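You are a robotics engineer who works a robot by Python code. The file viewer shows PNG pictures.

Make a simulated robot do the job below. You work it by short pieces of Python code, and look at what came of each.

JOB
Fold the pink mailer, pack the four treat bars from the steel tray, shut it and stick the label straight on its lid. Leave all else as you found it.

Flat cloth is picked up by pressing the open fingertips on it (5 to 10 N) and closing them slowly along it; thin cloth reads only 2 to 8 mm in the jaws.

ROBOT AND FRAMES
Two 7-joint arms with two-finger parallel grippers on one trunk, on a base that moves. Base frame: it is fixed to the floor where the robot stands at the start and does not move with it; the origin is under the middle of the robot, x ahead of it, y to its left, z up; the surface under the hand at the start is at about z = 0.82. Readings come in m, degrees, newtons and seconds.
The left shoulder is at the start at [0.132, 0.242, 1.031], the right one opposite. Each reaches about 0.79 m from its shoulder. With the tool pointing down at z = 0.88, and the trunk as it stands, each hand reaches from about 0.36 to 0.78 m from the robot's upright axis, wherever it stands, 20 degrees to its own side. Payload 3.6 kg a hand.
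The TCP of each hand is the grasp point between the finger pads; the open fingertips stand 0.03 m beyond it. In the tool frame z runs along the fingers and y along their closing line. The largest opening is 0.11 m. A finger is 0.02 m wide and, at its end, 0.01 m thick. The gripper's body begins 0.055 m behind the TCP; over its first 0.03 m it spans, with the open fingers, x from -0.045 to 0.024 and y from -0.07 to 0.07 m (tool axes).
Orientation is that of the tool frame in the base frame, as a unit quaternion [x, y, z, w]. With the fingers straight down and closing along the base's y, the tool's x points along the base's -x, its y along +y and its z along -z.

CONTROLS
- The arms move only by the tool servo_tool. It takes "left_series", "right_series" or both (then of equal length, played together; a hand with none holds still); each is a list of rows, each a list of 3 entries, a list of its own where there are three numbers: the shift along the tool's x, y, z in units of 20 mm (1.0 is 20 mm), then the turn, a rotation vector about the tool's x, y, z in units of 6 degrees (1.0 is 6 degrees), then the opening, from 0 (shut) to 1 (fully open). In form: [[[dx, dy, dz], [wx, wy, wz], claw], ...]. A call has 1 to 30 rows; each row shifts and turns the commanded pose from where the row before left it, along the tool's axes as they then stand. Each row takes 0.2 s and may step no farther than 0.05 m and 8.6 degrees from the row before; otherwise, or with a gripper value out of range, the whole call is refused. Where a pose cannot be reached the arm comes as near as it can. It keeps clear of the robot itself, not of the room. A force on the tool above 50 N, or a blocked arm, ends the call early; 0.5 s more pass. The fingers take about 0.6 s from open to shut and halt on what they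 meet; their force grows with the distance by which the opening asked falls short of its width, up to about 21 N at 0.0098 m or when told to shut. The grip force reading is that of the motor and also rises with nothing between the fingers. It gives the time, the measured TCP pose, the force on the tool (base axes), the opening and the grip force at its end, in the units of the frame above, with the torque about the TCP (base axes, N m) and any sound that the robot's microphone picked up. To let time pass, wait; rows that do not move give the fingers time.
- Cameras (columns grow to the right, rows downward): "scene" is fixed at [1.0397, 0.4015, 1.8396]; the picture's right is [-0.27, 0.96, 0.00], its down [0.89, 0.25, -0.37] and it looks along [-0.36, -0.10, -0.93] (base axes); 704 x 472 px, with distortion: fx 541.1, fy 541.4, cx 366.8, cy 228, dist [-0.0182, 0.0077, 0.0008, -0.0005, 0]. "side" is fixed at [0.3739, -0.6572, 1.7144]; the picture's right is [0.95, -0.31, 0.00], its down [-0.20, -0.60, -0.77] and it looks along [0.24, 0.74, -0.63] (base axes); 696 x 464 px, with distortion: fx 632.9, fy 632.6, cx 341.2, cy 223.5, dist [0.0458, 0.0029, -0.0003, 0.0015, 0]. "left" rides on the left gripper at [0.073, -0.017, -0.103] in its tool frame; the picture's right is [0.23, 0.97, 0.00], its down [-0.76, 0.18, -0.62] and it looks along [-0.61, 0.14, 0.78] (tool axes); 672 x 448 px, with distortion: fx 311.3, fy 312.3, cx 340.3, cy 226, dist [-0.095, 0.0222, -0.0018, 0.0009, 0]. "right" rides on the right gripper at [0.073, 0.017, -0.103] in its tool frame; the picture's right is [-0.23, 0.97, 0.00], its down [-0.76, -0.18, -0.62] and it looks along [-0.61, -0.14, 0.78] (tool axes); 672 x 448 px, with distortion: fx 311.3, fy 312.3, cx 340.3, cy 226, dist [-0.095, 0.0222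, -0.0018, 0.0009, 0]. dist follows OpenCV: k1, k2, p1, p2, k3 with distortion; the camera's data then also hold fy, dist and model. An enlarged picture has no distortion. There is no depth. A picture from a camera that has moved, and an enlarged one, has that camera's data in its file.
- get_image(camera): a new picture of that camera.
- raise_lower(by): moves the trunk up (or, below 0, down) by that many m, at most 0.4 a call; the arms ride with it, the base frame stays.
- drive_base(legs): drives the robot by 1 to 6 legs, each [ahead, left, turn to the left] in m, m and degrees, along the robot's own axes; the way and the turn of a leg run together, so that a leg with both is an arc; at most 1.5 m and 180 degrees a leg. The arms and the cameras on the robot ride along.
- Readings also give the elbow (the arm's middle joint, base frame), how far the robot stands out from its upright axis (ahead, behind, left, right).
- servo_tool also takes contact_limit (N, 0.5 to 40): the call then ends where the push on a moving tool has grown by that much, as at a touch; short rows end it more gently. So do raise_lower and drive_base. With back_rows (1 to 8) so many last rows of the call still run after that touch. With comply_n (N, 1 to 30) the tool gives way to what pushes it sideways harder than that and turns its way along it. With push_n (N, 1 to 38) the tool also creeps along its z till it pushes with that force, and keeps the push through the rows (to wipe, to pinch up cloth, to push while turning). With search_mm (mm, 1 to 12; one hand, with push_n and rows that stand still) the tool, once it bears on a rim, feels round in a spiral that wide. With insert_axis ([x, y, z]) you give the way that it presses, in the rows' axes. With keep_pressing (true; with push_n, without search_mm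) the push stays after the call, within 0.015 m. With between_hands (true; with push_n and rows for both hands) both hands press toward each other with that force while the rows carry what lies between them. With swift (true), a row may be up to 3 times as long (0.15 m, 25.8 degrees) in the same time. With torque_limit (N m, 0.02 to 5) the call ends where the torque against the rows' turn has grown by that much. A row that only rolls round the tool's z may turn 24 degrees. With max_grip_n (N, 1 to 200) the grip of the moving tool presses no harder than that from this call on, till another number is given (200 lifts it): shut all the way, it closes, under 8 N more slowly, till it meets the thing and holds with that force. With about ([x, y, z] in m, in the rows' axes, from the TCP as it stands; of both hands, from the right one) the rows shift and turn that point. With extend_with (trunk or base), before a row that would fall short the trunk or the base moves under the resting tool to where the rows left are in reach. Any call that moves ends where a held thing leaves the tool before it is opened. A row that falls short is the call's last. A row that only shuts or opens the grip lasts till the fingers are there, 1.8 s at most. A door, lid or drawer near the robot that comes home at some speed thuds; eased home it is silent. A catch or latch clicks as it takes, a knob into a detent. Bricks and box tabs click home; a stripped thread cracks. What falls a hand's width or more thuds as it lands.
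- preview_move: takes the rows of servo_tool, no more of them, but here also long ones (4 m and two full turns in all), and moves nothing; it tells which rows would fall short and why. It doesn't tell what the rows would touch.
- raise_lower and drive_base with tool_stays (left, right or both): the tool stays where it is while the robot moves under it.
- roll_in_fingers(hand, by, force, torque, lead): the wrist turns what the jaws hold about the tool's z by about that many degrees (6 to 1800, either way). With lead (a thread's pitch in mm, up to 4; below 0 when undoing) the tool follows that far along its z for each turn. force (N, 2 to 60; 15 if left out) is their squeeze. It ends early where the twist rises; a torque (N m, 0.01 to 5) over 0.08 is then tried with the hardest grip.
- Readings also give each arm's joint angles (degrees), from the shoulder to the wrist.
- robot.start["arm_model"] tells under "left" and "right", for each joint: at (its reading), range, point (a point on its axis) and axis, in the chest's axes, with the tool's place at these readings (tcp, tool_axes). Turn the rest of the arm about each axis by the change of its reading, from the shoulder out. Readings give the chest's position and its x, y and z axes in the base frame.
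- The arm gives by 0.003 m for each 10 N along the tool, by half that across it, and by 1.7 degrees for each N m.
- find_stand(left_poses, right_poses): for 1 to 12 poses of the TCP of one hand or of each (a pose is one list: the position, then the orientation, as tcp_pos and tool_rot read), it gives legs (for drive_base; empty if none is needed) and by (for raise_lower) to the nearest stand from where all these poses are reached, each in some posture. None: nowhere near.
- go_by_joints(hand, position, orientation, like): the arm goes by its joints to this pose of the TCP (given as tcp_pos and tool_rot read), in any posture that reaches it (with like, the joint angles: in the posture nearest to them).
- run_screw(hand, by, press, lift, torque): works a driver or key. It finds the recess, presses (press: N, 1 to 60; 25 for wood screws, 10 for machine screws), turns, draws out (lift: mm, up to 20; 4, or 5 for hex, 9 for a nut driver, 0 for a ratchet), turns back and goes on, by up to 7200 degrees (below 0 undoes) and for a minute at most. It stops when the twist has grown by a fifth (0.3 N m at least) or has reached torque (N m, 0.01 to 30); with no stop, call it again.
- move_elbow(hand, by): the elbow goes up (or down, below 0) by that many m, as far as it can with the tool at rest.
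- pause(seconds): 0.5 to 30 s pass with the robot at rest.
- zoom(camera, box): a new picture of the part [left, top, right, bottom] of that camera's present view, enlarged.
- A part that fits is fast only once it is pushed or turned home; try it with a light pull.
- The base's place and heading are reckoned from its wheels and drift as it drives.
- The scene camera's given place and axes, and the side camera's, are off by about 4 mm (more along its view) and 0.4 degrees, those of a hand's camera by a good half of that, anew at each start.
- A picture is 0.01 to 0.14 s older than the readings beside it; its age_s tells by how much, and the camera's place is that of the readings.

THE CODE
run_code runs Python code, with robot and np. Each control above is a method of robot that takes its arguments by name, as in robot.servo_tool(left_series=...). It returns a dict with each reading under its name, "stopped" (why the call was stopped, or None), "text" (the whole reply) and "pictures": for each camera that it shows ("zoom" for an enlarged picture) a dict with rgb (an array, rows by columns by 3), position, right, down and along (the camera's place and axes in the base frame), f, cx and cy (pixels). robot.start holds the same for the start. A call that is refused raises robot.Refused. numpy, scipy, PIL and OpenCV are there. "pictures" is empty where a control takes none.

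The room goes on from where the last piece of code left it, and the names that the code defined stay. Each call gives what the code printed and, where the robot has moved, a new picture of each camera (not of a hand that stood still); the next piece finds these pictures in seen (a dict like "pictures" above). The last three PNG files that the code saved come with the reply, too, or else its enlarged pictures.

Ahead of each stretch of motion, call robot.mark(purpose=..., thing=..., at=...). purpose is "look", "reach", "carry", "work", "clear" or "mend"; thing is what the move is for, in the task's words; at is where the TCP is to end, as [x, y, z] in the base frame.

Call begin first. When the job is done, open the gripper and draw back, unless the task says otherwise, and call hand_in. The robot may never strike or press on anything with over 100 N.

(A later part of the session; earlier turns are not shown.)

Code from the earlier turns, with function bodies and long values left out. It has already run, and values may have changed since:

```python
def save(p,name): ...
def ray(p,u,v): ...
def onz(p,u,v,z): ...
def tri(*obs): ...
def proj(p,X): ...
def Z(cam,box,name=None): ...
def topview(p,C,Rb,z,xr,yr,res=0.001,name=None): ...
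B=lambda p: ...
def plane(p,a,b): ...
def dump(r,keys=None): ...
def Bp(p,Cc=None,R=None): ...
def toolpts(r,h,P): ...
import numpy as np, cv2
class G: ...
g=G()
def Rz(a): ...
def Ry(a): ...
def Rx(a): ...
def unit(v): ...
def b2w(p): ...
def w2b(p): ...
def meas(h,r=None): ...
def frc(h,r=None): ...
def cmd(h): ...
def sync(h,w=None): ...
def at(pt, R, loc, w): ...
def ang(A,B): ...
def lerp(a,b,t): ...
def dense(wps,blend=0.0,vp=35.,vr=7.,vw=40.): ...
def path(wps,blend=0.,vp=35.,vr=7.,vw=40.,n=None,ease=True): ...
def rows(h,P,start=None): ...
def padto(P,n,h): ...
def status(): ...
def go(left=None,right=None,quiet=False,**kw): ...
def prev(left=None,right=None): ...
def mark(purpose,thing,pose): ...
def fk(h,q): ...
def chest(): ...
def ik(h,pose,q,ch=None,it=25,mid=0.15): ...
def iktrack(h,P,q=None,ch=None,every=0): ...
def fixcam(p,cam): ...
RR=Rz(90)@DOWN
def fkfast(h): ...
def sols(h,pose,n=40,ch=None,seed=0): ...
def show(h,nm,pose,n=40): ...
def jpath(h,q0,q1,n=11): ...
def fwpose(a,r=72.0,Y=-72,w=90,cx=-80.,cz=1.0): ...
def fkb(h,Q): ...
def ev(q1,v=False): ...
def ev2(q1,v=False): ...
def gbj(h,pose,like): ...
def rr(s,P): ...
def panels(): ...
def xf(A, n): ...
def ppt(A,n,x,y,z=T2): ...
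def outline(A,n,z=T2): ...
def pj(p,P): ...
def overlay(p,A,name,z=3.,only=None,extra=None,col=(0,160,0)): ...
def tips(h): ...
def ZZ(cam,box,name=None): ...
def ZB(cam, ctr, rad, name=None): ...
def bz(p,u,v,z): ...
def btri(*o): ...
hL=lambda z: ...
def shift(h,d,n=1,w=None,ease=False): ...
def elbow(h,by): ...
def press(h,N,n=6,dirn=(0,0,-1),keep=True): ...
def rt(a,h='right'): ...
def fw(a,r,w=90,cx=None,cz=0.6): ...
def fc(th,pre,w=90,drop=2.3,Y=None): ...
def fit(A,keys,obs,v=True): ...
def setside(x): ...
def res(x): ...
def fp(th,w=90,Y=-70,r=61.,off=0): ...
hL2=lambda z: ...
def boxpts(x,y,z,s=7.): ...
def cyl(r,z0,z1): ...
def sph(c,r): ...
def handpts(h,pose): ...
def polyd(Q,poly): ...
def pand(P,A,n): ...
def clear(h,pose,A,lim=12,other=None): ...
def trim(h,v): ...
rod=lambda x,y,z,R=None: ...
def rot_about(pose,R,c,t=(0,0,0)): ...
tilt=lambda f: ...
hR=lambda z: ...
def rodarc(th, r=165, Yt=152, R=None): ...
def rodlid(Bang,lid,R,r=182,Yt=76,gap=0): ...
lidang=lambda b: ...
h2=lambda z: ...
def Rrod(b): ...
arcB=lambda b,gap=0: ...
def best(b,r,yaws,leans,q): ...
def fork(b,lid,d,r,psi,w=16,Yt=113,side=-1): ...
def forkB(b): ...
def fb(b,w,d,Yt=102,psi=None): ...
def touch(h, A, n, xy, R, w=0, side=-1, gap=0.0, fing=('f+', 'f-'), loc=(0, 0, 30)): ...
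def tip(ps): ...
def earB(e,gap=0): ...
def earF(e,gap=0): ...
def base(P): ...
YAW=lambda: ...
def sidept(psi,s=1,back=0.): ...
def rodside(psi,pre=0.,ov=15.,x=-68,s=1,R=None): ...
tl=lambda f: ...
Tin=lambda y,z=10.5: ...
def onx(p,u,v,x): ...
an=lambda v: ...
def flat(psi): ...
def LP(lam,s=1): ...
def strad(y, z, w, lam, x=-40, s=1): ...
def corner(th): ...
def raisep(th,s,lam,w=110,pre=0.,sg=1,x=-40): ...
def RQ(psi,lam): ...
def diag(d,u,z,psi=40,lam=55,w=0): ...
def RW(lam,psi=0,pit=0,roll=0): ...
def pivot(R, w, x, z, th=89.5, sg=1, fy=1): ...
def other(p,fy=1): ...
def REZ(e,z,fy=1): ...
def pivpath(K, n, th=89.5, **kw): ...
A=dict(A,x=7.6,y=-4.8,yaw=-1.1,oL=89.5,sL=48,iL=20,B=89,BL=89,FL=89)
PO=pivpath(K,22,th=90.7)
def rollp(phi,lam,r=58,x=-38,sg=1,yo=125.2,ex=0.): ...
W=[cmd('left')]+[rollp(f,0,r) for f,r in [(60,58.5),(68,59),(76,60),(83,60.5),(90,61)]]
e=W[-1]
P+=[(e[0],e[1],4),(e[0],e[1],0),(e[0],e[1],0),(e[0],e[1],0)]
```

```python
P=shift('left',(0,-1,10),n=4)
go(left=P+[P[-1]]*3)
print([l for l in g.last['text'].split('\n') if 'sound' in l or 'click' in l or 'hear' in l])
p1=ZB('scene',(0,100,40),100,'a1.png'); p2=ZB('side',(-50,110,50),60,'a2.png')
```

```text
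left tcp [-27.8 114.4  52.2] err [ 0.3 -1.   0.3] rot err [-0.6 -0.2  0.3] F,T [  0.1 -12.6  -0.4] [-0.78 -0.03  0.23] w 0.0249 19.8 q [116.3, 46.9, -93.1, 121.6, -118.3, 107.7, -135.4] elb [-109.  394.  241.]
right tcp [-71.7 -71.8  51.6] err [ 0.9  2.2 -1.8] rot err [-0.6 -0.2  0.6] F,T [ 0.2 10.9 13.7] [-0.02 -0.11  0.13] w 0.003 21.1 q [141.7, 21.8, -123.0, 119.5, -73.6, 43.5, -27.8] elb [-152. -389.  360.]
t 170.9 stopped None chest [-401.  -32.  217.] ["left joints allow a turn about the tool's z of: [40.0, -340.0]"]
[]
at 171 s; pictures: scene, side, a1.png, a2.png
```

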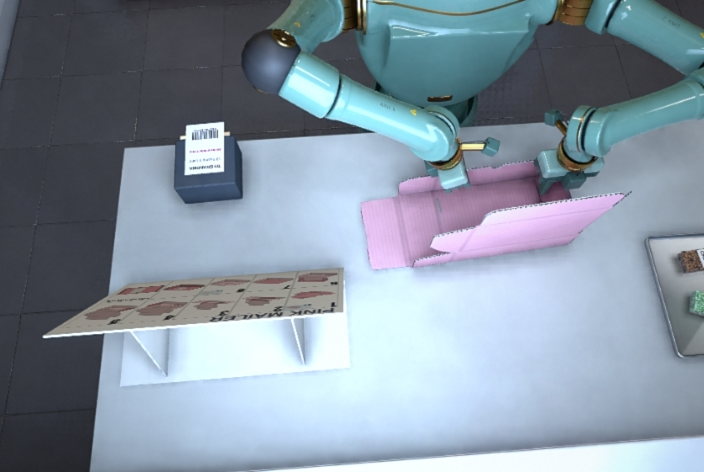

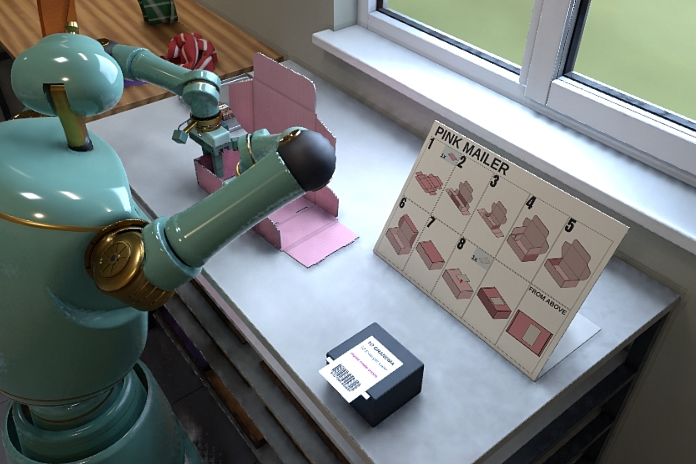

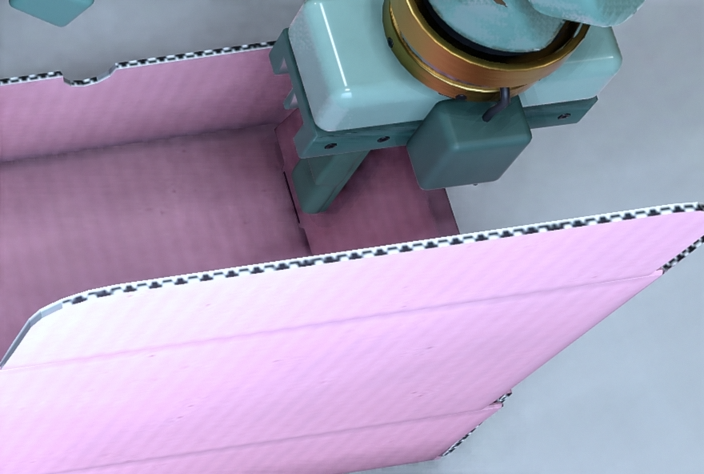

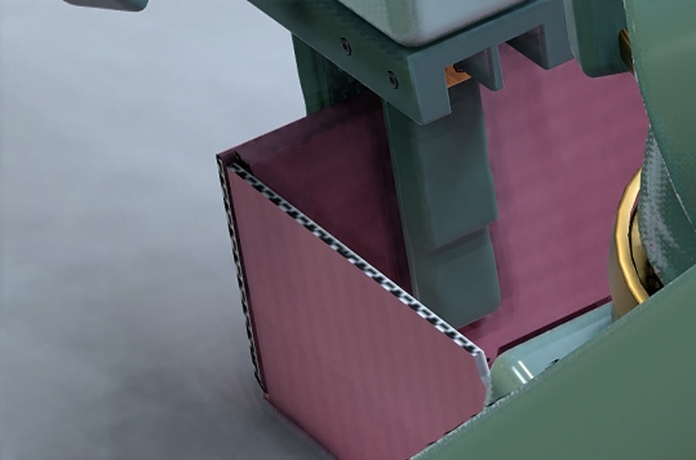

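```python
A=dict(A,x=8.0,y=-1.2,yaw=-1.1,B=88,sL=100,iL=62,oL=90)
def pinchp(li,w,so,x=-36,sg=1,wc=None,dy=0):
    # outer pad plane through the wall's top corner, leaning inward li deg; so = distance of outer tip below that corner
    l=np.radians(li);T=np.array([125.4+dy,74.5])+so*np.array([np.sin(l),-np.cos(l)])
    p=strad(T[0],T[1],w,-li,x=x,s=sg);return (p[0],p[1],w if wc is None else wc)
m=meas('left');print(m[0],cmd('left')[0])
c0=cmd('left')
a=pinchp(0,31,52);b=pinchp(4,36,55);c=pinchp(9,42,58)
for p in (a,b,c): print(p[0].round(1),other(p))
P=path([c0,a],n=3,ease=False)+path([a,b,c],n=4,ease=False)
mark('work','left inner wall of the mailer',pinchp(1,11,59))
go(left=P)
```

```text
[-27.7709 114.3963  52.2   ] [-28.0809 115.347   51.9253]
[-25.9 109.4  52.5] [-36.  94.  22.]
[-25.9 108.7  48.3] [-36.  93.  17.]
[-25.9 108.5  43.6] [-36.  93.  11.]
left tcp [-24.  110.7  43.3] err [ 1.9  2.2 -0.3] rot err [0.6 0.1 0.2] F,T [ 0.2 -1.4  1.3] [-0.05  0.   -0.02] w 0.0421 0.2 q [120.0, 39.3, -99.6, 118.2, -122.1, 114.6, -135.8] elb [-91. 362. 260.]
right tcp [-71.9 -72.7  51.9] err [ 0.6  1.3 -1.5] rot err [-1.  -0.4  0.3] F,T [ 0.2  6.9 12.1] [-0.34 -0.09  0.07] w 0.003 20.8 q [141.9, 21.7, -123.1, 119.5, -73.6, 43.7, -27.7] elb [-157. -389.  362.]
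t 172.6 stopped None chest [-401.  -31.  217.] ["left joints allow a turn about the tool's z of: [40.0, -330.0]"]
at 173 s; pictures: scene, left, side
```

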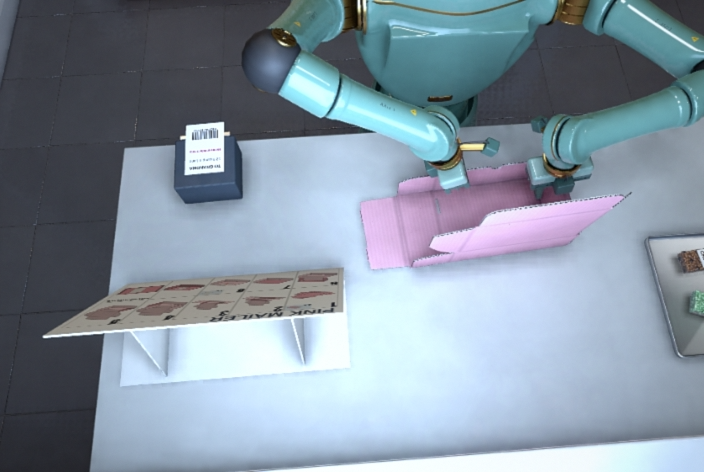

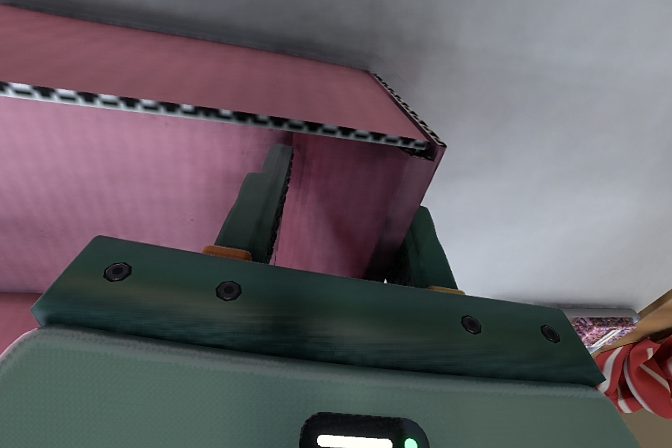

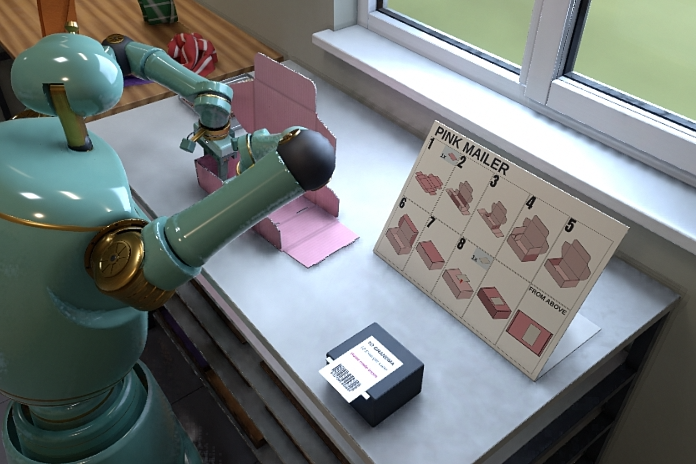

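```python
trim('left',(1.2,1.5,0))
seq=[(9,39,35),(9,36,26),(8.5,33,20),(7.5,29,15),(6.5,25,10),(5.3,21,5),(4,17.5,0),(2.5,14,0),(1,11.5,0)]
P=[pinchp(l,w,58.5,wc=wc) for l,w,wc in seq]
go(left=P+[P[-1]]*3)
print([l for l in g.last['text'].split('\n') if 'sound' in l or 'click' in l or 'hear' in l])
p1=ZB('scene',(0,100,40),100,'a1.png'); p2=ZB('side',(-30,110,40),80,'a2.png')
```

```text
left tcp [-26.1 117.3  46. ] err [-0.4 -2.3  0.1] rot err [-0.1 -0.2  0.1] F,T [-0.1 -6.3 -1. ] [-0.52 -0.    0.14] w 0.0089 16.4 q [116.8, 46.7, -94.9, 121.3, -119.3, 108.0, -135.9] elb [-107.  394.  241.]
right tcp [-72.2 -74.9  51.9] err [ 0.4 -0.9 -1.5] rot err [-1.2 -0.3  0.3] F,T [-1.5  1.9 13.3] [-0.14 -0.1   0.16] w 0.003 21.2 q [141.9, 21.9, -123.1, 119.6, -73.5, 43.9, -28.0] elb [-157. -392.  364.]
t 175.1 stopped None chest [-401.  -32.  217.] ["left joints allow a turn about the tool's z of: [40.0, -340.0]"]
[]
at 175 s; pictures: scene, left, side, a1.png, a2.png
```

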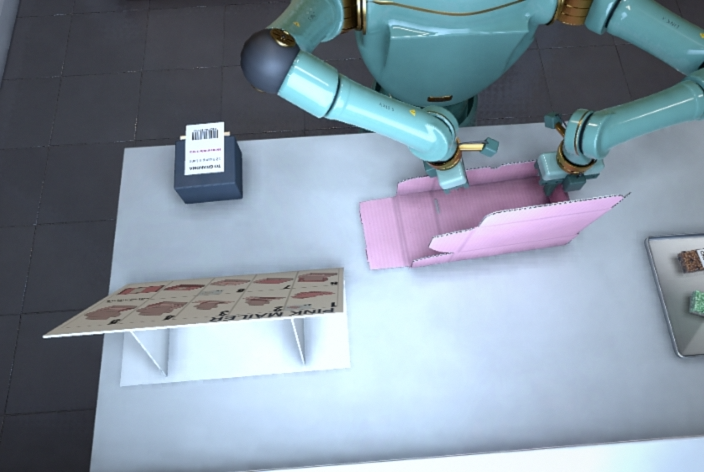

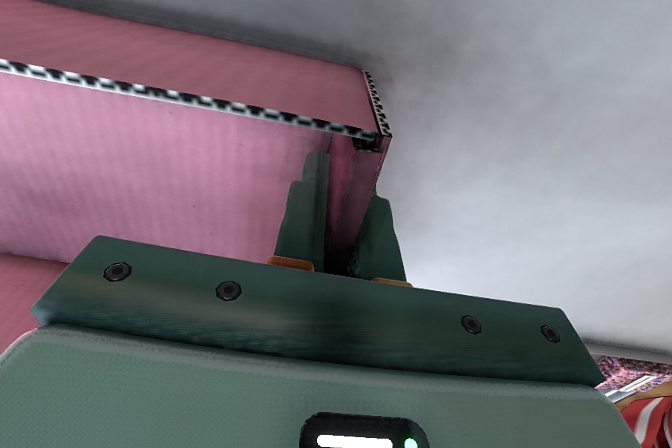

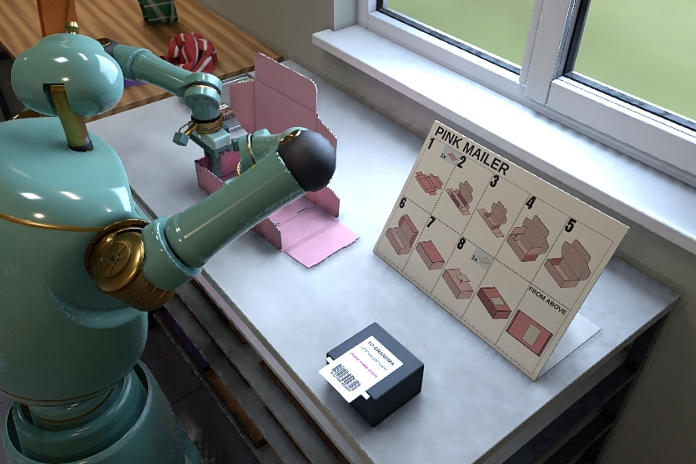

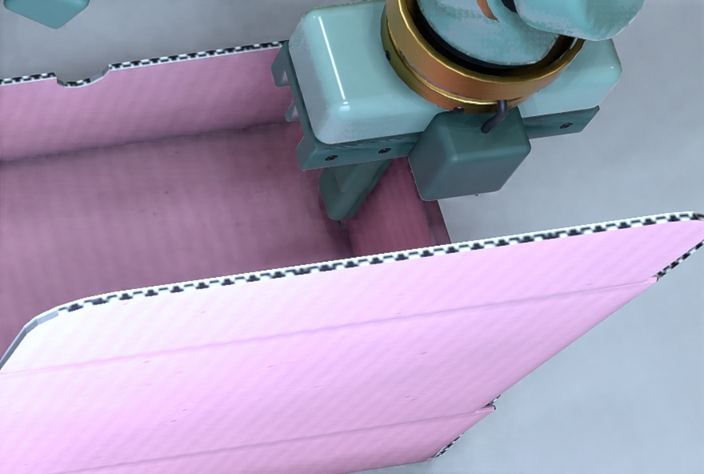

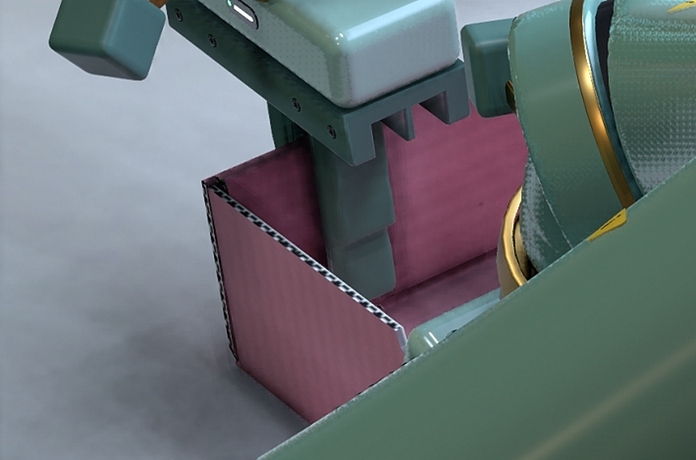

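```python
print(g.last['text']); print([k for k in g.last.keys()])
pz=Z('left',(300,60,420,180),'a1.png')
```

```text
t: 175.1
left_tcp_pos: [0.4757, 0.6414, 0.866]
left_tool_rot: [-0.204, 0.979, 0.008, 0.0]
left_force: [2.5, -5.8, -1.0]
left_mean force: [2.99, -5.92, -0.85]
left_ft_torque: [-0.47, -0.22, 0.14]
left_gripper_width: 0.0089
left_finger_force: 16.4
left_joint angles: [116.8, 46.7, -94.9, 121.3, -119.3, 108.0, -135.9]
left_elbow: [0.2871, 0.8592, 1.061]
right_tcp_pos: [0.5137, 0.4475, 0.8719]
right_tool_rot: [0.535, 0.822, 0.11, -0.164]
right_force: [-2.2, 1.1, 13.3]
right_mean force: [-1.23, 1.47, 13.78]
right_still pressing with: 14
right_ft_torque: [-0.09, -0.15, 0.16]
right_gripper_width: 0.003
right_finger_force: 21.2
right_joint angles: [141.9, 21.9, -123.1, 119.6, -73.5, 43.9, -28.0]
right_elbow: [0.5682, 0.1237, 1.1841]
left joints allow a turn about the tool's z of: [40.0, -340.0]
trunk travel left (down, up): [-0.149, 0.615]
robot x, y, heading: [0.0915, 0.3109, 19.5]
stands out: [0.529, 0.305, 0.512, 0.405]
chest position: [0.1972, 0.3501, 1.0369]
chest axes: [[0.8962, 0.3139, -0.3134], [-0.3304, 0.9438, 0.0003], [0.2959, 0.1033, 0.9496]]
['stopped', 'text', 't', 'left_tcp_pos', 'left_tool_rot', 'left_force', 'left_mean force', 'left_ft_torque', 'left_gripper_width', 'left_finger_force', 'left_joint angles', 'left_elbow', 'right_tcp_pos', 'right_tool_rot', 'right_force', 'right_mean force', 'right_still pressing with', 'right_ft_torque', 'right_gripper_width', 'right_finger_force', 'right_joint angles', 'right_elbow', "left joints allow a turn about the tool's z of", 'trunk travel left (down, up)', 'robot x, y, heading', 'stands out', 'chest position', 'chest axes', 'pictures']
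at 175 s; pictures: a1.png
```

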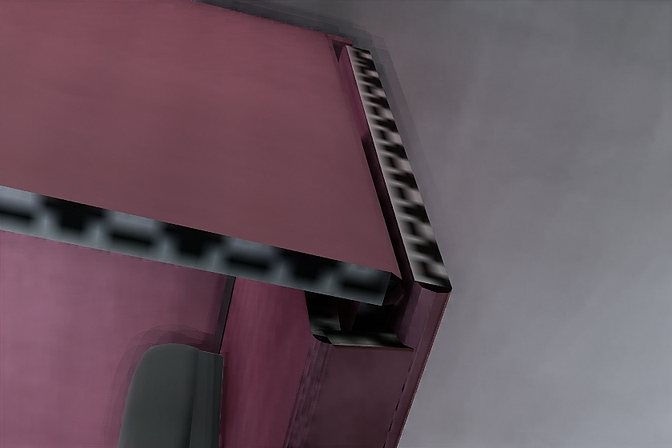

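```python
def snd(): 
    ex=[l for l in g.last['text'].split('\n') if not l.startswith(('left_','right_','t:','chest','trunk','robot x','stands','left joints','right joints'))]
    print('extra:',ex)
P=shift('left',(0,-1.5,-5),n=4)
go(left=P+[P[-1]]*2); snd()
pz=Z('left',(300,60,420,180),'a1.png')
```

```text
left tcp [-26.7 116.7  44.3] err [-1.  -1.4  3.4] rot err [-0.1 -0.2  0.2] F,T [ 2.8 -0.8  9.9] [-0.52  0.06  0.2 ] w 0.0094 16.7 q [116.6, 46.6, -94.9, 121.2, -119.4, 107.9, -135.8] elb [-107.  394.  241.]
right tcp [-72.2 -74.7  51.9] err [ 0.4 -0.7 -1.5] rot err [-1.2 -0.3  0.3] F,T [ 0.1  0.9 14.3] [-0.16 -0.07  0.17] w 0.003 21.0 q [141.8, 21.9, -123.2, 119.5, -73.5, 44.0, -28.2] elb [-157. -392.  364.]
t 176.4 stopped None chest [-401.  -31.  217.] ["left joints allow a turn about the tool's z of: [40.0, -340.0]"]
extra: []
at 176 s; pictures: scene, side, a1.png
```

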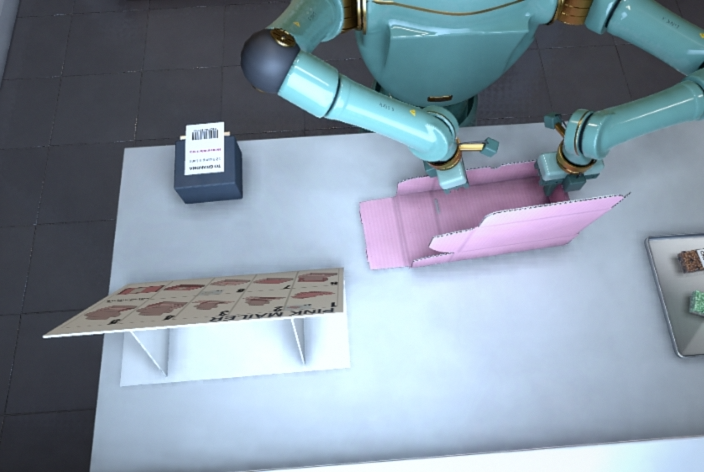

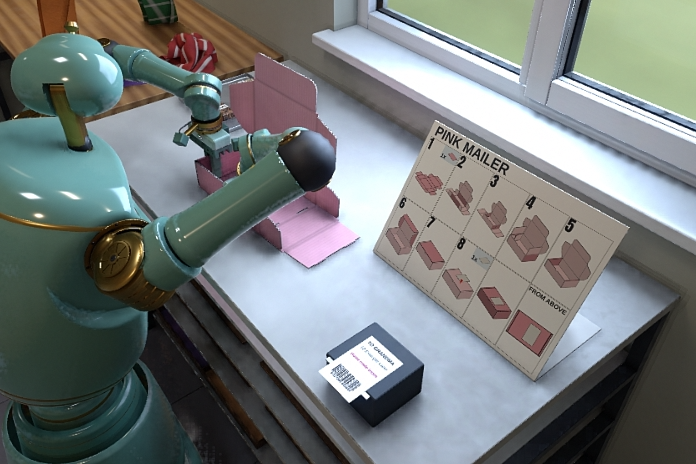

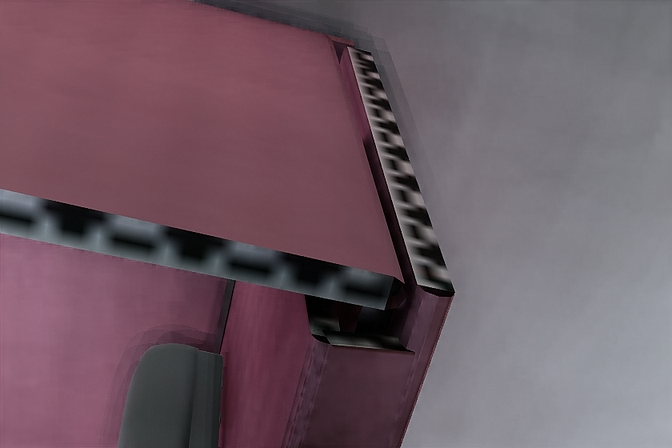

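```python
c=cmd('left')
P=[(c[0]+np.array([0,-0.3*i,0.4*i]),c[1],w) for i,w in enumerate([3,5,6.5,8,9.5,11,12.5,14,14,14],1)]
P=[(p[0] if i<7 else P[6][0],p[1],p[2]) for i,p in enumerate(P)]
go(left=P); snd()
pz=Z('left',(300,60,420,180),'a1.png');p1=ZB('scene',(0,110,20),60,'a2.png')
```

```text
left tcp [-26.1 113.8  43.1] err [-0.4 -2.2 -0.6] rot err [ 0.7 -0.1  0.3] F,T [ 0.3  1.2 -0.2] [-0.02  0.03  0.  ] w 0.0146 0.9 q [117.0, 45.6, -95.4, 121.0, -119.7, 108.6, -135.5] elb [-104.  386.  241.]
right tcp [-72.1 -74.9  51.9] err [ 0.5 -0.9 -1.5] rot err [-1.2 -0.2  0.4] F,T [-0.4  0.7 14.1] [-0.14 -0.08  0.15] w 0.003 20.9 q [141.9, 22.0, -123.2, 119.6, -73.5, 44.0, -28.1] elb [-157. -392.  364.]
t 179.4 stopped None chest [-401.  -31.  217.] ["left joints allow a turn about the tool's z of: [40.0, -340.0]", 'heard: click, click']
extra: ['heard: click, click']
at 179 s; pictures: scene, left, side, a1.png, a2.png
```

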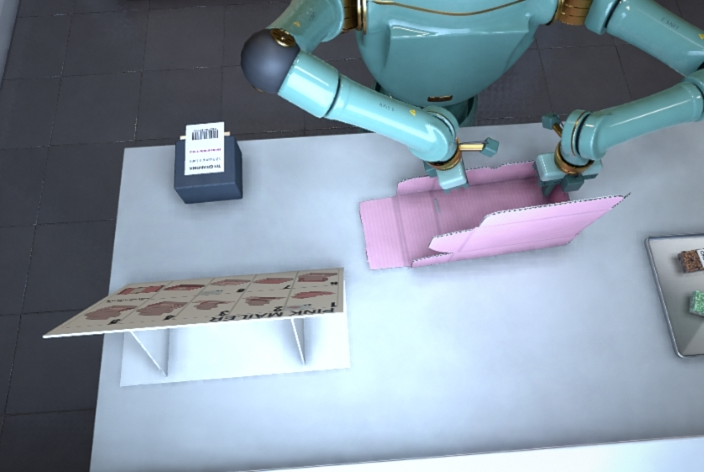

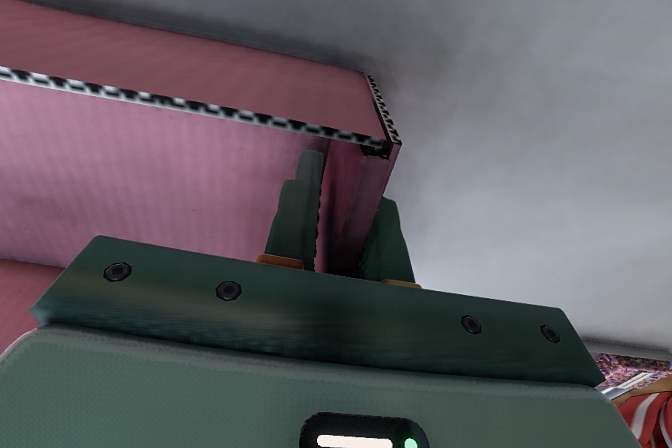

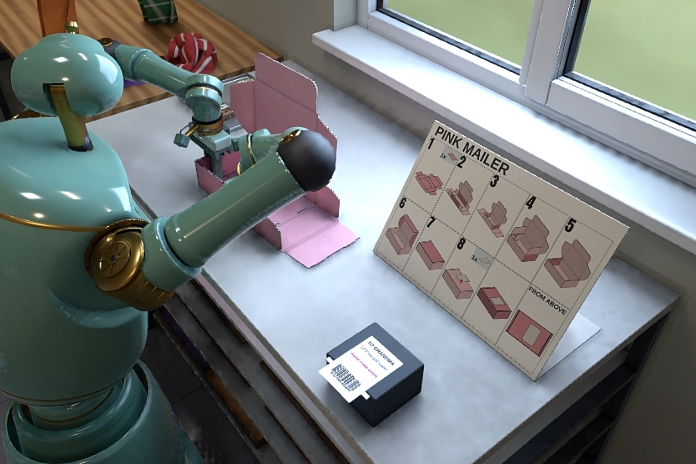

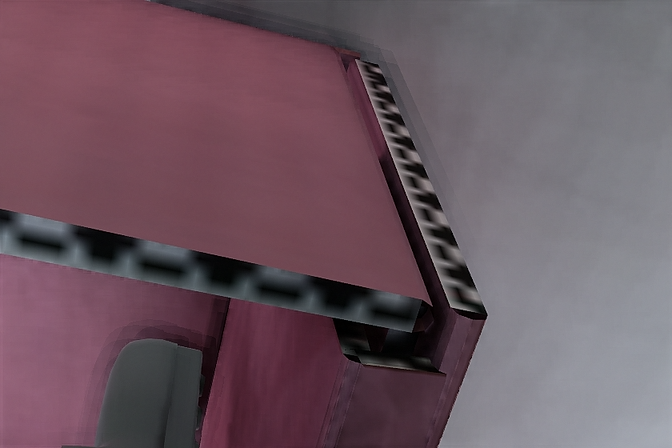

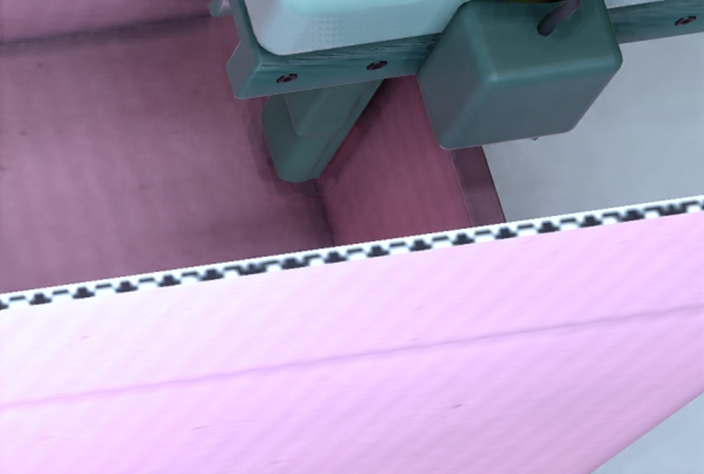

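```python
A=dict(A,x=8.0,y=-4.2,yaw=-1.1,oL=90,sL=90,iL=90,FL=90,BL=90,B=87,F=86,FR=0,BR=0)
pa=ZB('scene',(0,-40,40),260,'a1.png'); overlay(pa,A,'a2.png')
def RLp(t=30,F=86): return YAW()@Ry(-(90-F))@Rx(-t)@RR
def wallpin(y,s,R,w): 
    Rf,tf=xf(A,'F');return (Rf@np.array([-80-s,y,1.5])+tf,R,w)
LPN=wallpin(22,56,RLp(),0)
print('LPN',LPN[0].round(1),clear('left',(LPN[0],LPN[1],24),A,lim=14))
def Rlean(lx,ly,yaw):
    # tool leaning: top toward -X by lx, toward -Y by ly ; yaw from cam-near (deg, CCW)
    z=np.array([np.tan(np.radians(lx)),np.tan(np.radians(ly)),-1.]);z/=np.linalg.norm(z)
    y=Rz(yaw)@np.array([0,1.,0]);y-=z*(y@z);y/=np.linalg.norm(y)
    return YAW()@np.array([np.cross(y,z),y,z]).T
def earFR(e,gap=0):
    yaw=np.interp(e,[0,30,90,135],[-82,-62,-16,14]);ly=np.interp(e,[0,60,135],[22,17,14]);lx=np.interp(e,[0,135],[3,0])
    w=np.interp(e,[0,60,135],[26,34,44]);AA=dict(A,FR=e)
    return touch('right',AA,'FR',(-120,-172),Rlean(lx,ly,yaw),w=w,gap=gap,fing=('f-',),loc=(0,-w/2,30)),AA
for e in (0,30,60,90,110,133):
    p,AA=earFR(e);print(e,tip(p),clear('right',p,AA,lim=12,other=LPN))
def earBR(e,gap=0):
    lx=np.interp(e,[0,25,60,90,135],[8,16,22,24,24]);ly=np.interp(e,[0,25,60,90,135],[38,34,26,20,16]);yaw=np.interp(e,[0,135],[12,0])
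    AA=dict(A,FR=68,BR=e)
    return touch('right',AA,'BR',(120,-176),Rlean(lx,ly,yaw),gap=gap),AA
for e in (0,12,25,45,60,90,110,133):
    p,AA=earBR(e);print(e,tip(p),clear('right',p,AA,lim=25,other=LPN))
```

```text
LPN [-75.5  19.4  57.4] {'f+:F': 12.0, 'f-:F': 12.0, 'body:F': 7.6}
0 [ -67. -173.   43.] {'f-:FR': 0.0}
30 [ -39. -162.   46.] {'f-:FR': -0.0}
60 [ -22. -139.   49.] {'f-:FR': -0.0}
90 [ -20. -109.   50.] {'f-:FR': 0.0}
110 [-25. -90.  50.] {'f-:FR': -0.0}
133 [-39. -71.  49.] {'f-:FR': -0.0, 'other': 33}
0 [ 105. -182.   41.] {'f+:BR': 0.0, 'f-:BR': 4.0, 'body:dR': 4.3, 'card': 22}
12 [  92. -184.   41.] {'f+:BR': 0.0, 'f-:BR': 6.2, 'body:dR': 9.0, 'card': 29}
25 [  78. -183.   42.] {'f+:BR': -0.0, 'f-:BR': 8.3}
45 [  59. -176.   43.] {'f+:BR': -0.0, 'f-:BR': 10.5, 'body:dR': 24.7}
60 [  46. -166.   44.] {'f+:BR': 0.0, 'f-:BR': 11.5}
90 [  32. -137.   44.] {'f+:FR': 19.8, 'f+:BR': 0.0, 'f-:FR': 19.5, 'f-:BR': 11.8}
110 [  31. -119.   44.] {'f+:BR': 0.0, 'f-:FR': 19.8, 'f-:BR': 10.5}
133 [ 38. -97.  44.] {'f+:BR': 0.0, 'f-:BR': 7.8}
at 179 s; pictures: a1.png, a2.png
```

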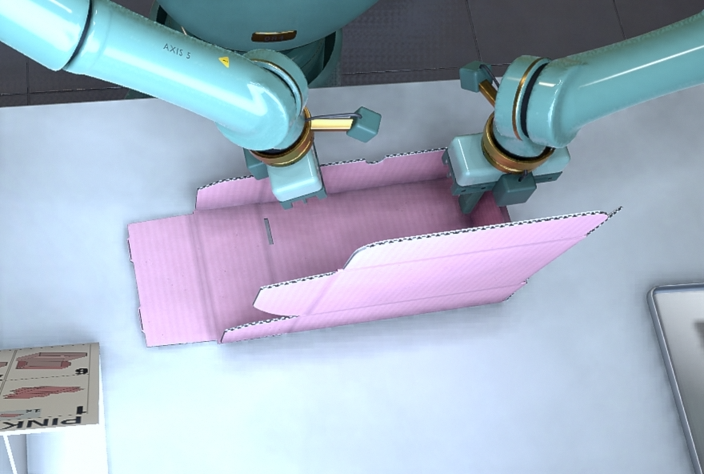

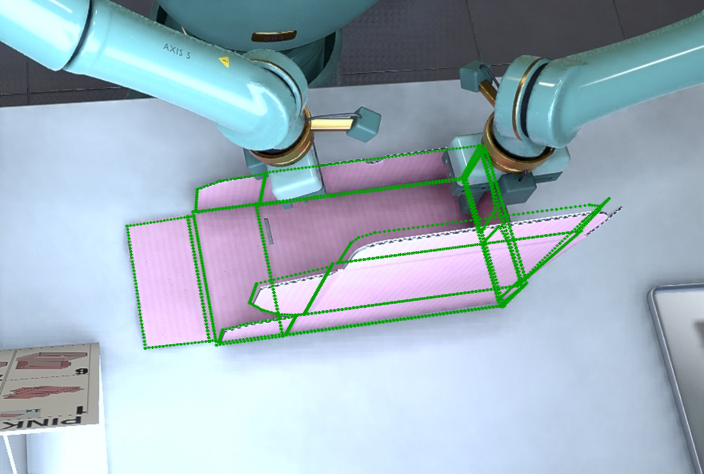

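```python
A=dict(A,B=85.5,F=86,dL=31)
def back(p,d,w=None): return (p[0]-p[1][:,2]*d,p[1],p[2] if w is None else w)
trim('left',(-0.3,-1.5,-0.5))
sync('right',0); trim('right',(0,1.5,-4.5))
cl=cmd('left');cr=cmd('right')
hov=back(LPN,52,28)
m1=(cl[0]+np.array([0,0,30]),cl[1],26); m2=lerp((cl[0]+np.array([0,0,80]),cl[1],28),(hov[0]+np.array([0,0,20]),hov[1],28),0.12); m3=lerp((cl[0]+np.array([0,0,95]),cl[1],28),(hov[0]+np.array([0,0,25]),hov[1],28),0.6)
PL=path([cl,m1,m2,m3,hov],blend=15,vp=25,vr=7.5)
e0=earFR(0,gap=7)[0]
PR=path([cr,(cr[0]+np.array([-2,-1,8]),cr[1],26),e0],blend=5,n=9)
print(len(PL))
for i,p in enumerate(PL): print(tip(p),clear('left',p,A,lim=9,other=PR[min(i,len(PR)-1)]))
for p in PR: print(tip(p),round(p[2]),clear('right',p,A,lim=8))
iktrack('left',PL+path([hov,LPN]))
PE=path([e0]+[earFR(e)[0] for e in (0,15,30,45,60,75,90,110,133)])
iktrack('right',PR+PE,every=5)
```

```text
16
[-26. 115.  26.] {'f+:FL': 7.5, 'f+:oL': 3.4, 'f+:sL': 3.7, 'f-:iL': 8.1}
[-27. 113.  50.] {'f+:oL': 5.4, 'f+:sL': 5.4}
[-31. 109.  74.] {'f+:FL': 5.3, 'f+:oL': 0.7, 'f+:sL': 0.7, 'f+:iL': 7.7}
[-35. 103.  90.] {}
[-40.  96.  95.] {}
[-44.  89.  97.] {}
[-48.  83.  98.] {}
[-52.  76. 100.] {}
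[-56.  69. 101.] {}
[-60.  63. 100.] {}
[-64.  56.  97.] {}
[-67.  49.  92.] {}
[-70.  43.  87.] {'f+:F': 8.4}
[-74.  37.  82.] {}
[-76.  32.  78.] {}
[-77.  30.  76.] {}
[-73. -62.  23.] 11 {'f+:F': 7.2, 'f-:F': -0.1}
[-74. -70.  29.] 26 {}
[-74. -87.  31.] 26 {}
[ -74. -105.   33.] 26 {}
[ -74. -122.   35.] 26 {'f-:FR': 8.0}
[ -74. -139.   38.] 26 {'f-:FR': 7.6}
[ -74. -156.   40.] 26 {'f-:FR': 7.4}
[ -74. -168.   41.] 26 {'f-:FR': 7.1}
[ -74. -173.   42.] 26 {'f-:FR': 7.0}
left ik worst 0.0 min margin 9.4 q [  93.   47.  -71.  134. -120.   86.  -27.] elbow [-115.  396.  159.]
   0 [ 141.   22. -123.  119.  -74.   44.  -28.] 0.0 0.0 elb [-155. -391.  361.]
   5 [ 144.   37. -125.  125.  -78.   51.  -41.] 0.0 0.0 elb [-198. -463.  351.]
   10 [ 142.   42. -122.  122.  -81.   60.  -60.] 0.0 0.0 elb [-208. -484.  335.]
   15 [ 139.   33. -118.  112.  -81.   65.  -94.] 0.0 0.0 elb [-173. -442.  339.]
   20 [ 137.   25. -114.  108.  -81.   67. -123.] 0.0 0.0 elb [-151. -404.  341.]
right ik worst 0.0 min margin 17.1 q [ 136.   21. -113.  109.  -82.   68. -138.] elbow [-143. -383.  344.]
at 179 s; pictures: none, as the robot has not moved
```

```python
m2=(cl[0]+np.array([0,1,76]),cl[1],28); m3=lerp((cl[0]+np.array([0,0,98]),cl[1],28),(hov[0]+np.array([0,0,25]),hov[1],28),0.5)
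PL=path([cl,m1,m2,m3,hov],blend=12,vp=28,vr=7.8)
PR=path([cr,(cr[0]+np.array([-2,-1,6]),cr[1],26)],n=3,ease=False)+path([(cr[0]+np.array([-2,-1,6]),cr[1],26),e0],n=8)
for i,p in enumerate(PL): print(tip(p),clear('left',p,A,lim=7,other=PR[min(i,len(PR)-1)]))
mark('reach','front wall and right front ear of the mailer',hov)
go(left=PL,right=PR); snd()
pa=ZB('scene',(0,0,40),230,'a1.png'); p2=ZB('side',(0,20,40),170,'a2.png')
```

```text
[-26. 115.  28.] {'f+:oL': 3.8, 'f+:sL': 3.8}
[-26. 115.  56.] {}
[-27. 115.  83.] {}
[-32. 108.  92.] {}
[-37. 101.  95.] {}
[-42.  94.  97.] {}
[-46.  86. 100.] {}
[-51.  79. 102.] {}
[-55.  72. 102.] {}
[-59.  65. 100.] {}
[-63.  58.  95.] {}
[-66.  51.  91.] {}
[-70.  44.  86.] {}
[-73.  37.  81.] {}
[-76.  32.  78.] {}
[-77.  30.  76.] {}
left tcp [-77.7  44.9 100.6] err [ 0.4 -0.6 -1.7] rot err [0.8 0.3 0.1] F,T [ 0.2 -0.4  0.8] [-0.02 -0.01 -0.02] w 0.0282 0.0 q [98.5, 51.4, -66.2, 134.8, -112.0, 91.1, -30.6] elb [-123.  413.  186.]
right tcp [ -76.4 -187.    68.9] err [-1.1 -2.5 -0.9] rot err [ 0.2  0.6 -0.4] F,T [-0.8 -0.3  0.2] [-0.   -0.01 -0.02] w 0.0255 0.0 q [143.8, 45.3, -124.1, 127.1, -81.5, 57.5, -48.4] elb [-222. -498.  334.]
t 183.1 stopped None chest [-399.  -32.  216.] ["left joints allow a turn about the tool's z of: [140.0, -240.0]", "right joints allow a turn about the tool's z of: [230.0, -120.0]"]
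extra: []
at 183 s; pictures: scene, right, left, side, a1.png, a2.png
```

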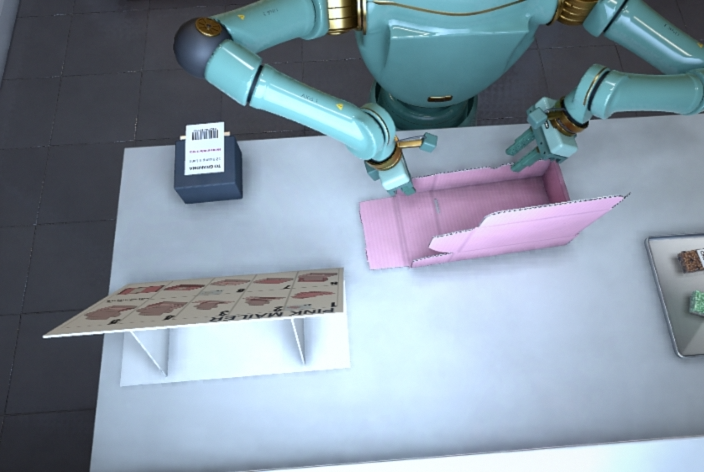

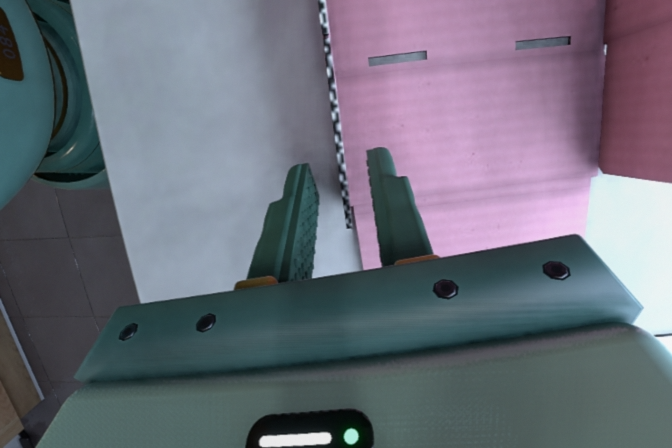

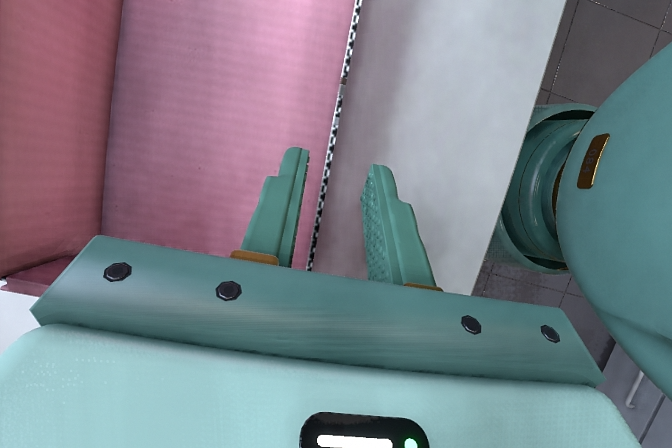

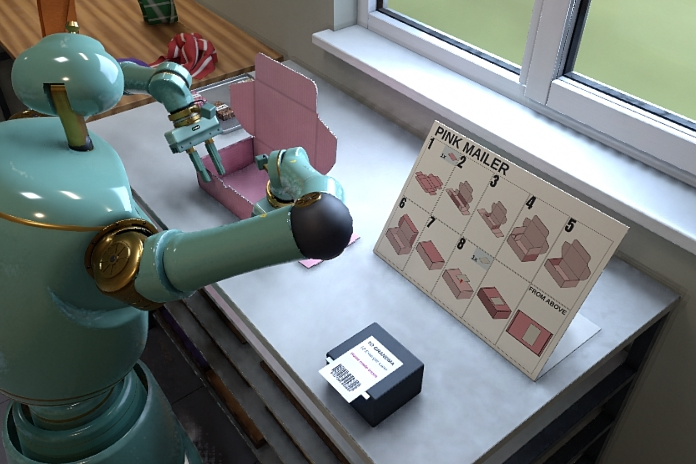

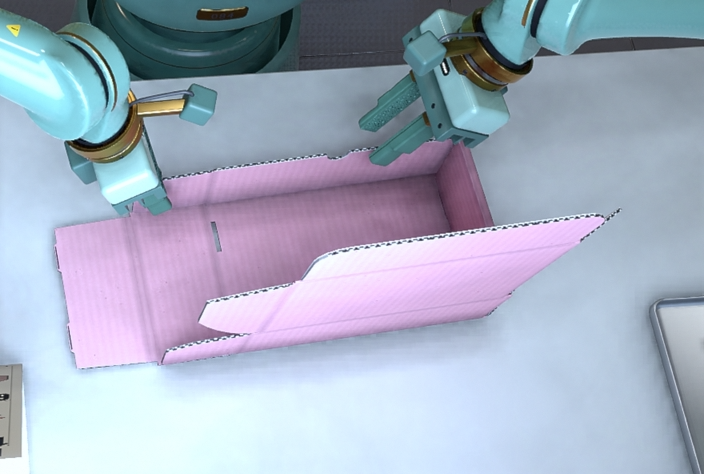

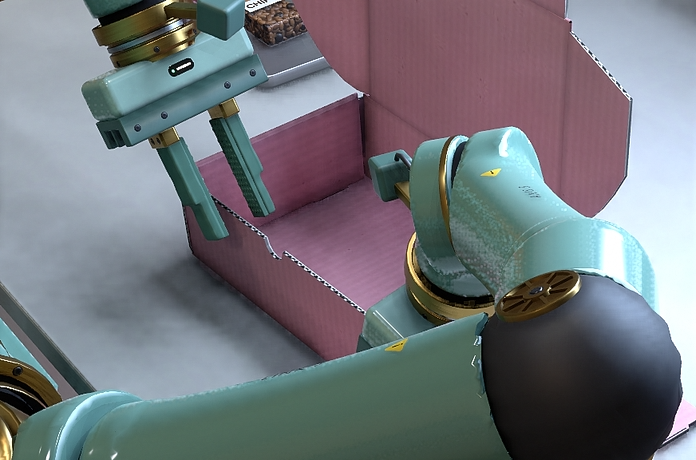

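```python
pl=seen['left'];pr=seen['right']
for uv in [(357,2),(346,72),(338,112),(310,268)]: print('L',bz(pl,*uv,73.5))
for uv in [(323,2),(334,110)]: print('R',bz(pr,*uv,72))
print('slots',bz(pr,398,58,3),bz(pr,543,43,3),'pred',base((-42,-116.6,3)),base((42,-116.6,3)))
print(ppt(dict(A,F=90),'F',-152,0),ppt(dict(A,F=90),'F',-152,-120))
print(btri((pa,339,158),(p2,277,257),(pl,342,85)))
```

```text
L [-69.8 -49.6  73.5]
L [-70.7 -17.2  73.5]
L [-70.3   1.7  73.5]
L [-70.2  79.3  73.5]
R [ -72.6 -109.7   72. ]
R [ -73.8 -146.    72. ]
slots [ -35.1 -117.7    3. ] [  48.9 -118.6    3. ] pred [ -36.2307 -119.9722    3.    ] [  47.7538 -121.5848    3.    ]
[-71.9853  -2.6642  73.5   ] [ -74.289  -122.6421   73.5   ]
(array([-72.7,  -6. ,  70.5]), [0.0053, 0.005, 0.0062])
at 183 s; pictures: none, as the robot has not moved
```

```python
A=dict(A,x=9.0,y=-3.0,yaw=-1.0,F=86.5)
trim('left',(0.3,-0.5,-1.0)); trim('right',(-0.8,-1.8,-0.6))
LPN=wallpin(22,56,RLp(30,86.5),0)
PL=path([cmd('left'),(LPN[0],LPN[1],20)],n=4)+[LPN]*3
mark('reach','front wall of the mailer',LPN)
go(left=PL,quiet=True)
press('left',20,n=6)
```

```text
left tcp [-75.2  21.   56.3] err [-1.2  0.5 -1.1] rot err [ 0.7 -0.3 -0.2] F,T [-1.6 -1.1 19.7] [ 0.12  0.07 -0.02] w 0.0025 21.4 q [93.7, 47.2, -71.2, 133.5, -119.9, 87.2, -27.7] elb [-113.  395.  162.]
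right tcp [ -76.8 -187.1   68.9] err [-0.7 -0.8 -0.3] rot err [-0.1  0.6 -0.4] F,T [-0.8  0.7 -0.6] [-0.03 -0.02 -0.07] w 0.0255 0.0 q [143.7, 45.3, -124.1, 127.1, -81.5, 57.5, -48.4] elb [-219. -499.  336.]
t 186.5 stopped None chest [-401.  -32.  216.] ["left joints allow a turn about the tool's z of: [150.0, -230.0]"]
at 187 s; pictures: scene, left, side
```

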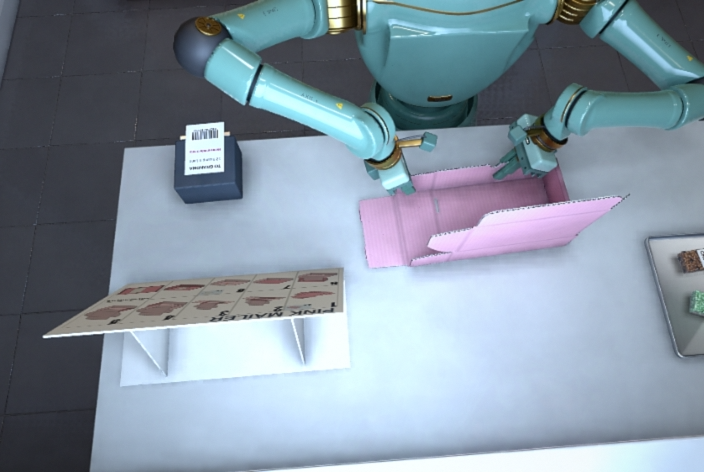

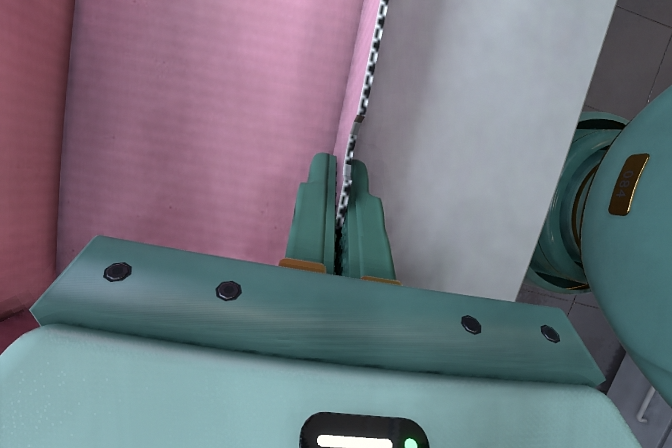

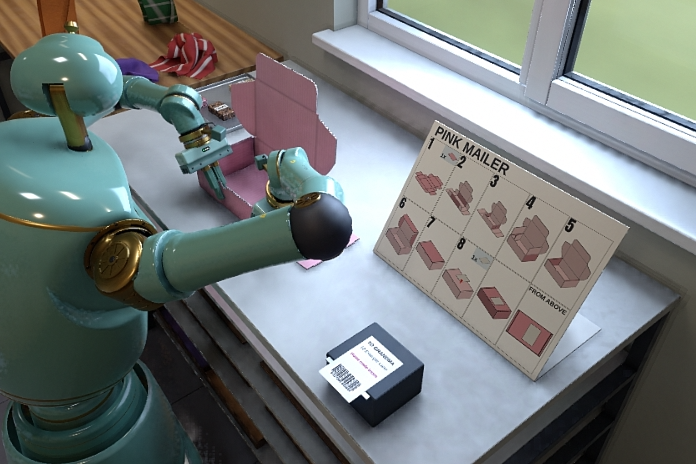

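```python
def earBR(e,gap=0):
    lx=np.interp(e,[0,25,60,90,135],[18,20,23,24,24]);ly=np.interp(e,[0,25,60,90,135],[38,34,26,20,16]);yaw=np.interp(e,[0,135],[14,4])
    AA=dict(A,FR=68,BR=e)
    return touch('right',AA,'BR',(np.interp(e,[0,60],[114,118]),np.interp(e,[0,45],[-180,-176])),Rlean(lx,ly,yaw),gap=gap),AA
LH=cmd('left')
for e in (0,12,25,45,60,90,110,133):
    p,AA=earBR(e);print(e,tip(p),clear('right',p,AA,lim=30,other=LH))
AF=dict(A,FR=70)
up=earFR(88)[0];up=(up[0]+np.array([2,-12,42]),up[1],30)
w1=at((35,-185,85),Rlean(10,22,0),(0,0,30),4); w2=at((82,-224,48),Rlean(18,30,10),(0,0,30),0); w3=at((114,-216,40),Rlean(20,33,14),(0,0,30),0)
w4=earBR(0,gap=4)[0]
PB=path([earFR(88)[0],up,w1,w2,w3,w4],blend=10,vp=26,vr=7)
for p in PB: print(tip(p),round(p[2]),clear('right',p,AF,lim=22,other=LH))
PE=path([cmd('right')]+[earFR(e)[0] for e in (0,15,30,45,60,75,90,110,122,133)],vp=22,vr=7.5)
PE2=path([earFR(e)[0] for e in (133,120,105,88)],n=4,ease=False)
print(len(PE),len(PB))
iktrack('right',PE+PE2+PB+path([w4]+[earBR(e)[0] for e in (0,25,60,90,133)]),every=6)
prev(right=PE+PE2)
```

```text
0 [ 115. -185.   33.] {'f+:BR': -0.0, 'f+:table': 29.5, 'f-:BR': 10.2, 'f-:table': 23.7, 'body:dR': 8.9, 'card': 22}
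12 [  97. -187.   36.] {'f+:BR': -0.1, 'f+:oR': 28.7, 'f-:BR': 9.0, 'f-:oR': 24.1, 'f-:sR': 26.3, 'f-:iR': 28.2, 'f-:table': 26.2, 'body:dR': 23.1, 'card': 31}
25 [  81. -185.   38.] {'f+:BR': 0.0, 'f-:BR': 9.9, 'f-:oR': 25.6, 'f-:sR': 26.2, 'f-:iR': 28.5, 'f-:table': 28.6, 'body:dR': 27.4}
45 [  61. -175.   41.] {'f+:BR': -0.0, 'f-:BR': 11.0, 'f-:oR': 29.3}
60 [  48. -165.   43.] {'f+:BR': 0.0, 'f-:BR': 11.8}
90 [  34. -136.   44.] {'f+:FR': 20.0, 'f+:BR': -0.0, 'f-:FR': 20.0, 'f-:BR': 11.8}
110 [  33. -118.   44.] {'f+:FR': 29.3, 'f+:BR': -0.0, 'f-:FR': 20.8, 'f-:BR': 10.3}
133 [ 40. -96.  43.] {'f+:BR': -0.0, 'f-:BR': 7.3}
[ -17. -114.   63.] 35 {'f-:FR': -1.5}
[ -16. -121.   86.] 31 {'f-:FR': 7.7}
[  -2. -138.   90.] 23 {'f-:FR': 19.1}
[  12. -156.   88.] 16 {}
[  26. -174.   86.] 9 {}
[  42. -190.   80.] 3 {}
[  58. -204.   67.] 2 {}
[  73. -217.   55.] 1 {'f+:BR': 12.2, 'f-:BR': 18.1, 'card': 38}
[  94. -221.   45.] 0 {'f+:BR': 11.1, 'card': 19}
[ 115. -210.   39.] 0 {'f+:BR': 11.3, 'f-:BR': 21.6, 'card': 10}
[ 118. -192.   35.] 0 {'f+:BR': 4.2, 'f-:BR': 15.8, 'body:dR': 11.7, 'card': 17}
[ 119. -185.   33.] 0 {'f+:BR': 4.0, 'f-:BR': 13.8, 'body:dR': 7.4, 'card': 20}
15 12
   0 [ 143.   44. -123.  124.  -81.   58.  -51.] 0.0 0.0 elb [-216. -492.  333.]
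   6 [ 138.   32. -118.  111.  -81.   66.  -97.] 0.0 0.0 elb [-171. -438.  338.]
   12 [ 136.   22. -113.  108.  -82.   68. -134.] 0.0 0.0 elb [-145. -389.  341.]
   18 [ 137.   27. -115.  108.  -81.   67. -115.] 0.0 0.0 elb [-156. -415.  338.]
   24 [ 137.   42. -115.  105.  -83.   66. -151.] 0.0 0.0 elb [-197. -482.  318.]
   30 [ 108.   42.  -92.   89.  -86.   61. -172.] 0.1 10.6 elb [-173. -484.  210.]
   36 [ 124.   30. -102.  114. -121.   72. -123.] 0.0 0.0 elb [-143. -432.  279.]
right ik worst 32.0 min margin 0.0 q [ 124.   28. -102.  113. -122.   72. -121.] elbow [-138. -422.  281.]
preview: every row is in reach
at 187 s; pictures: scene, side
```

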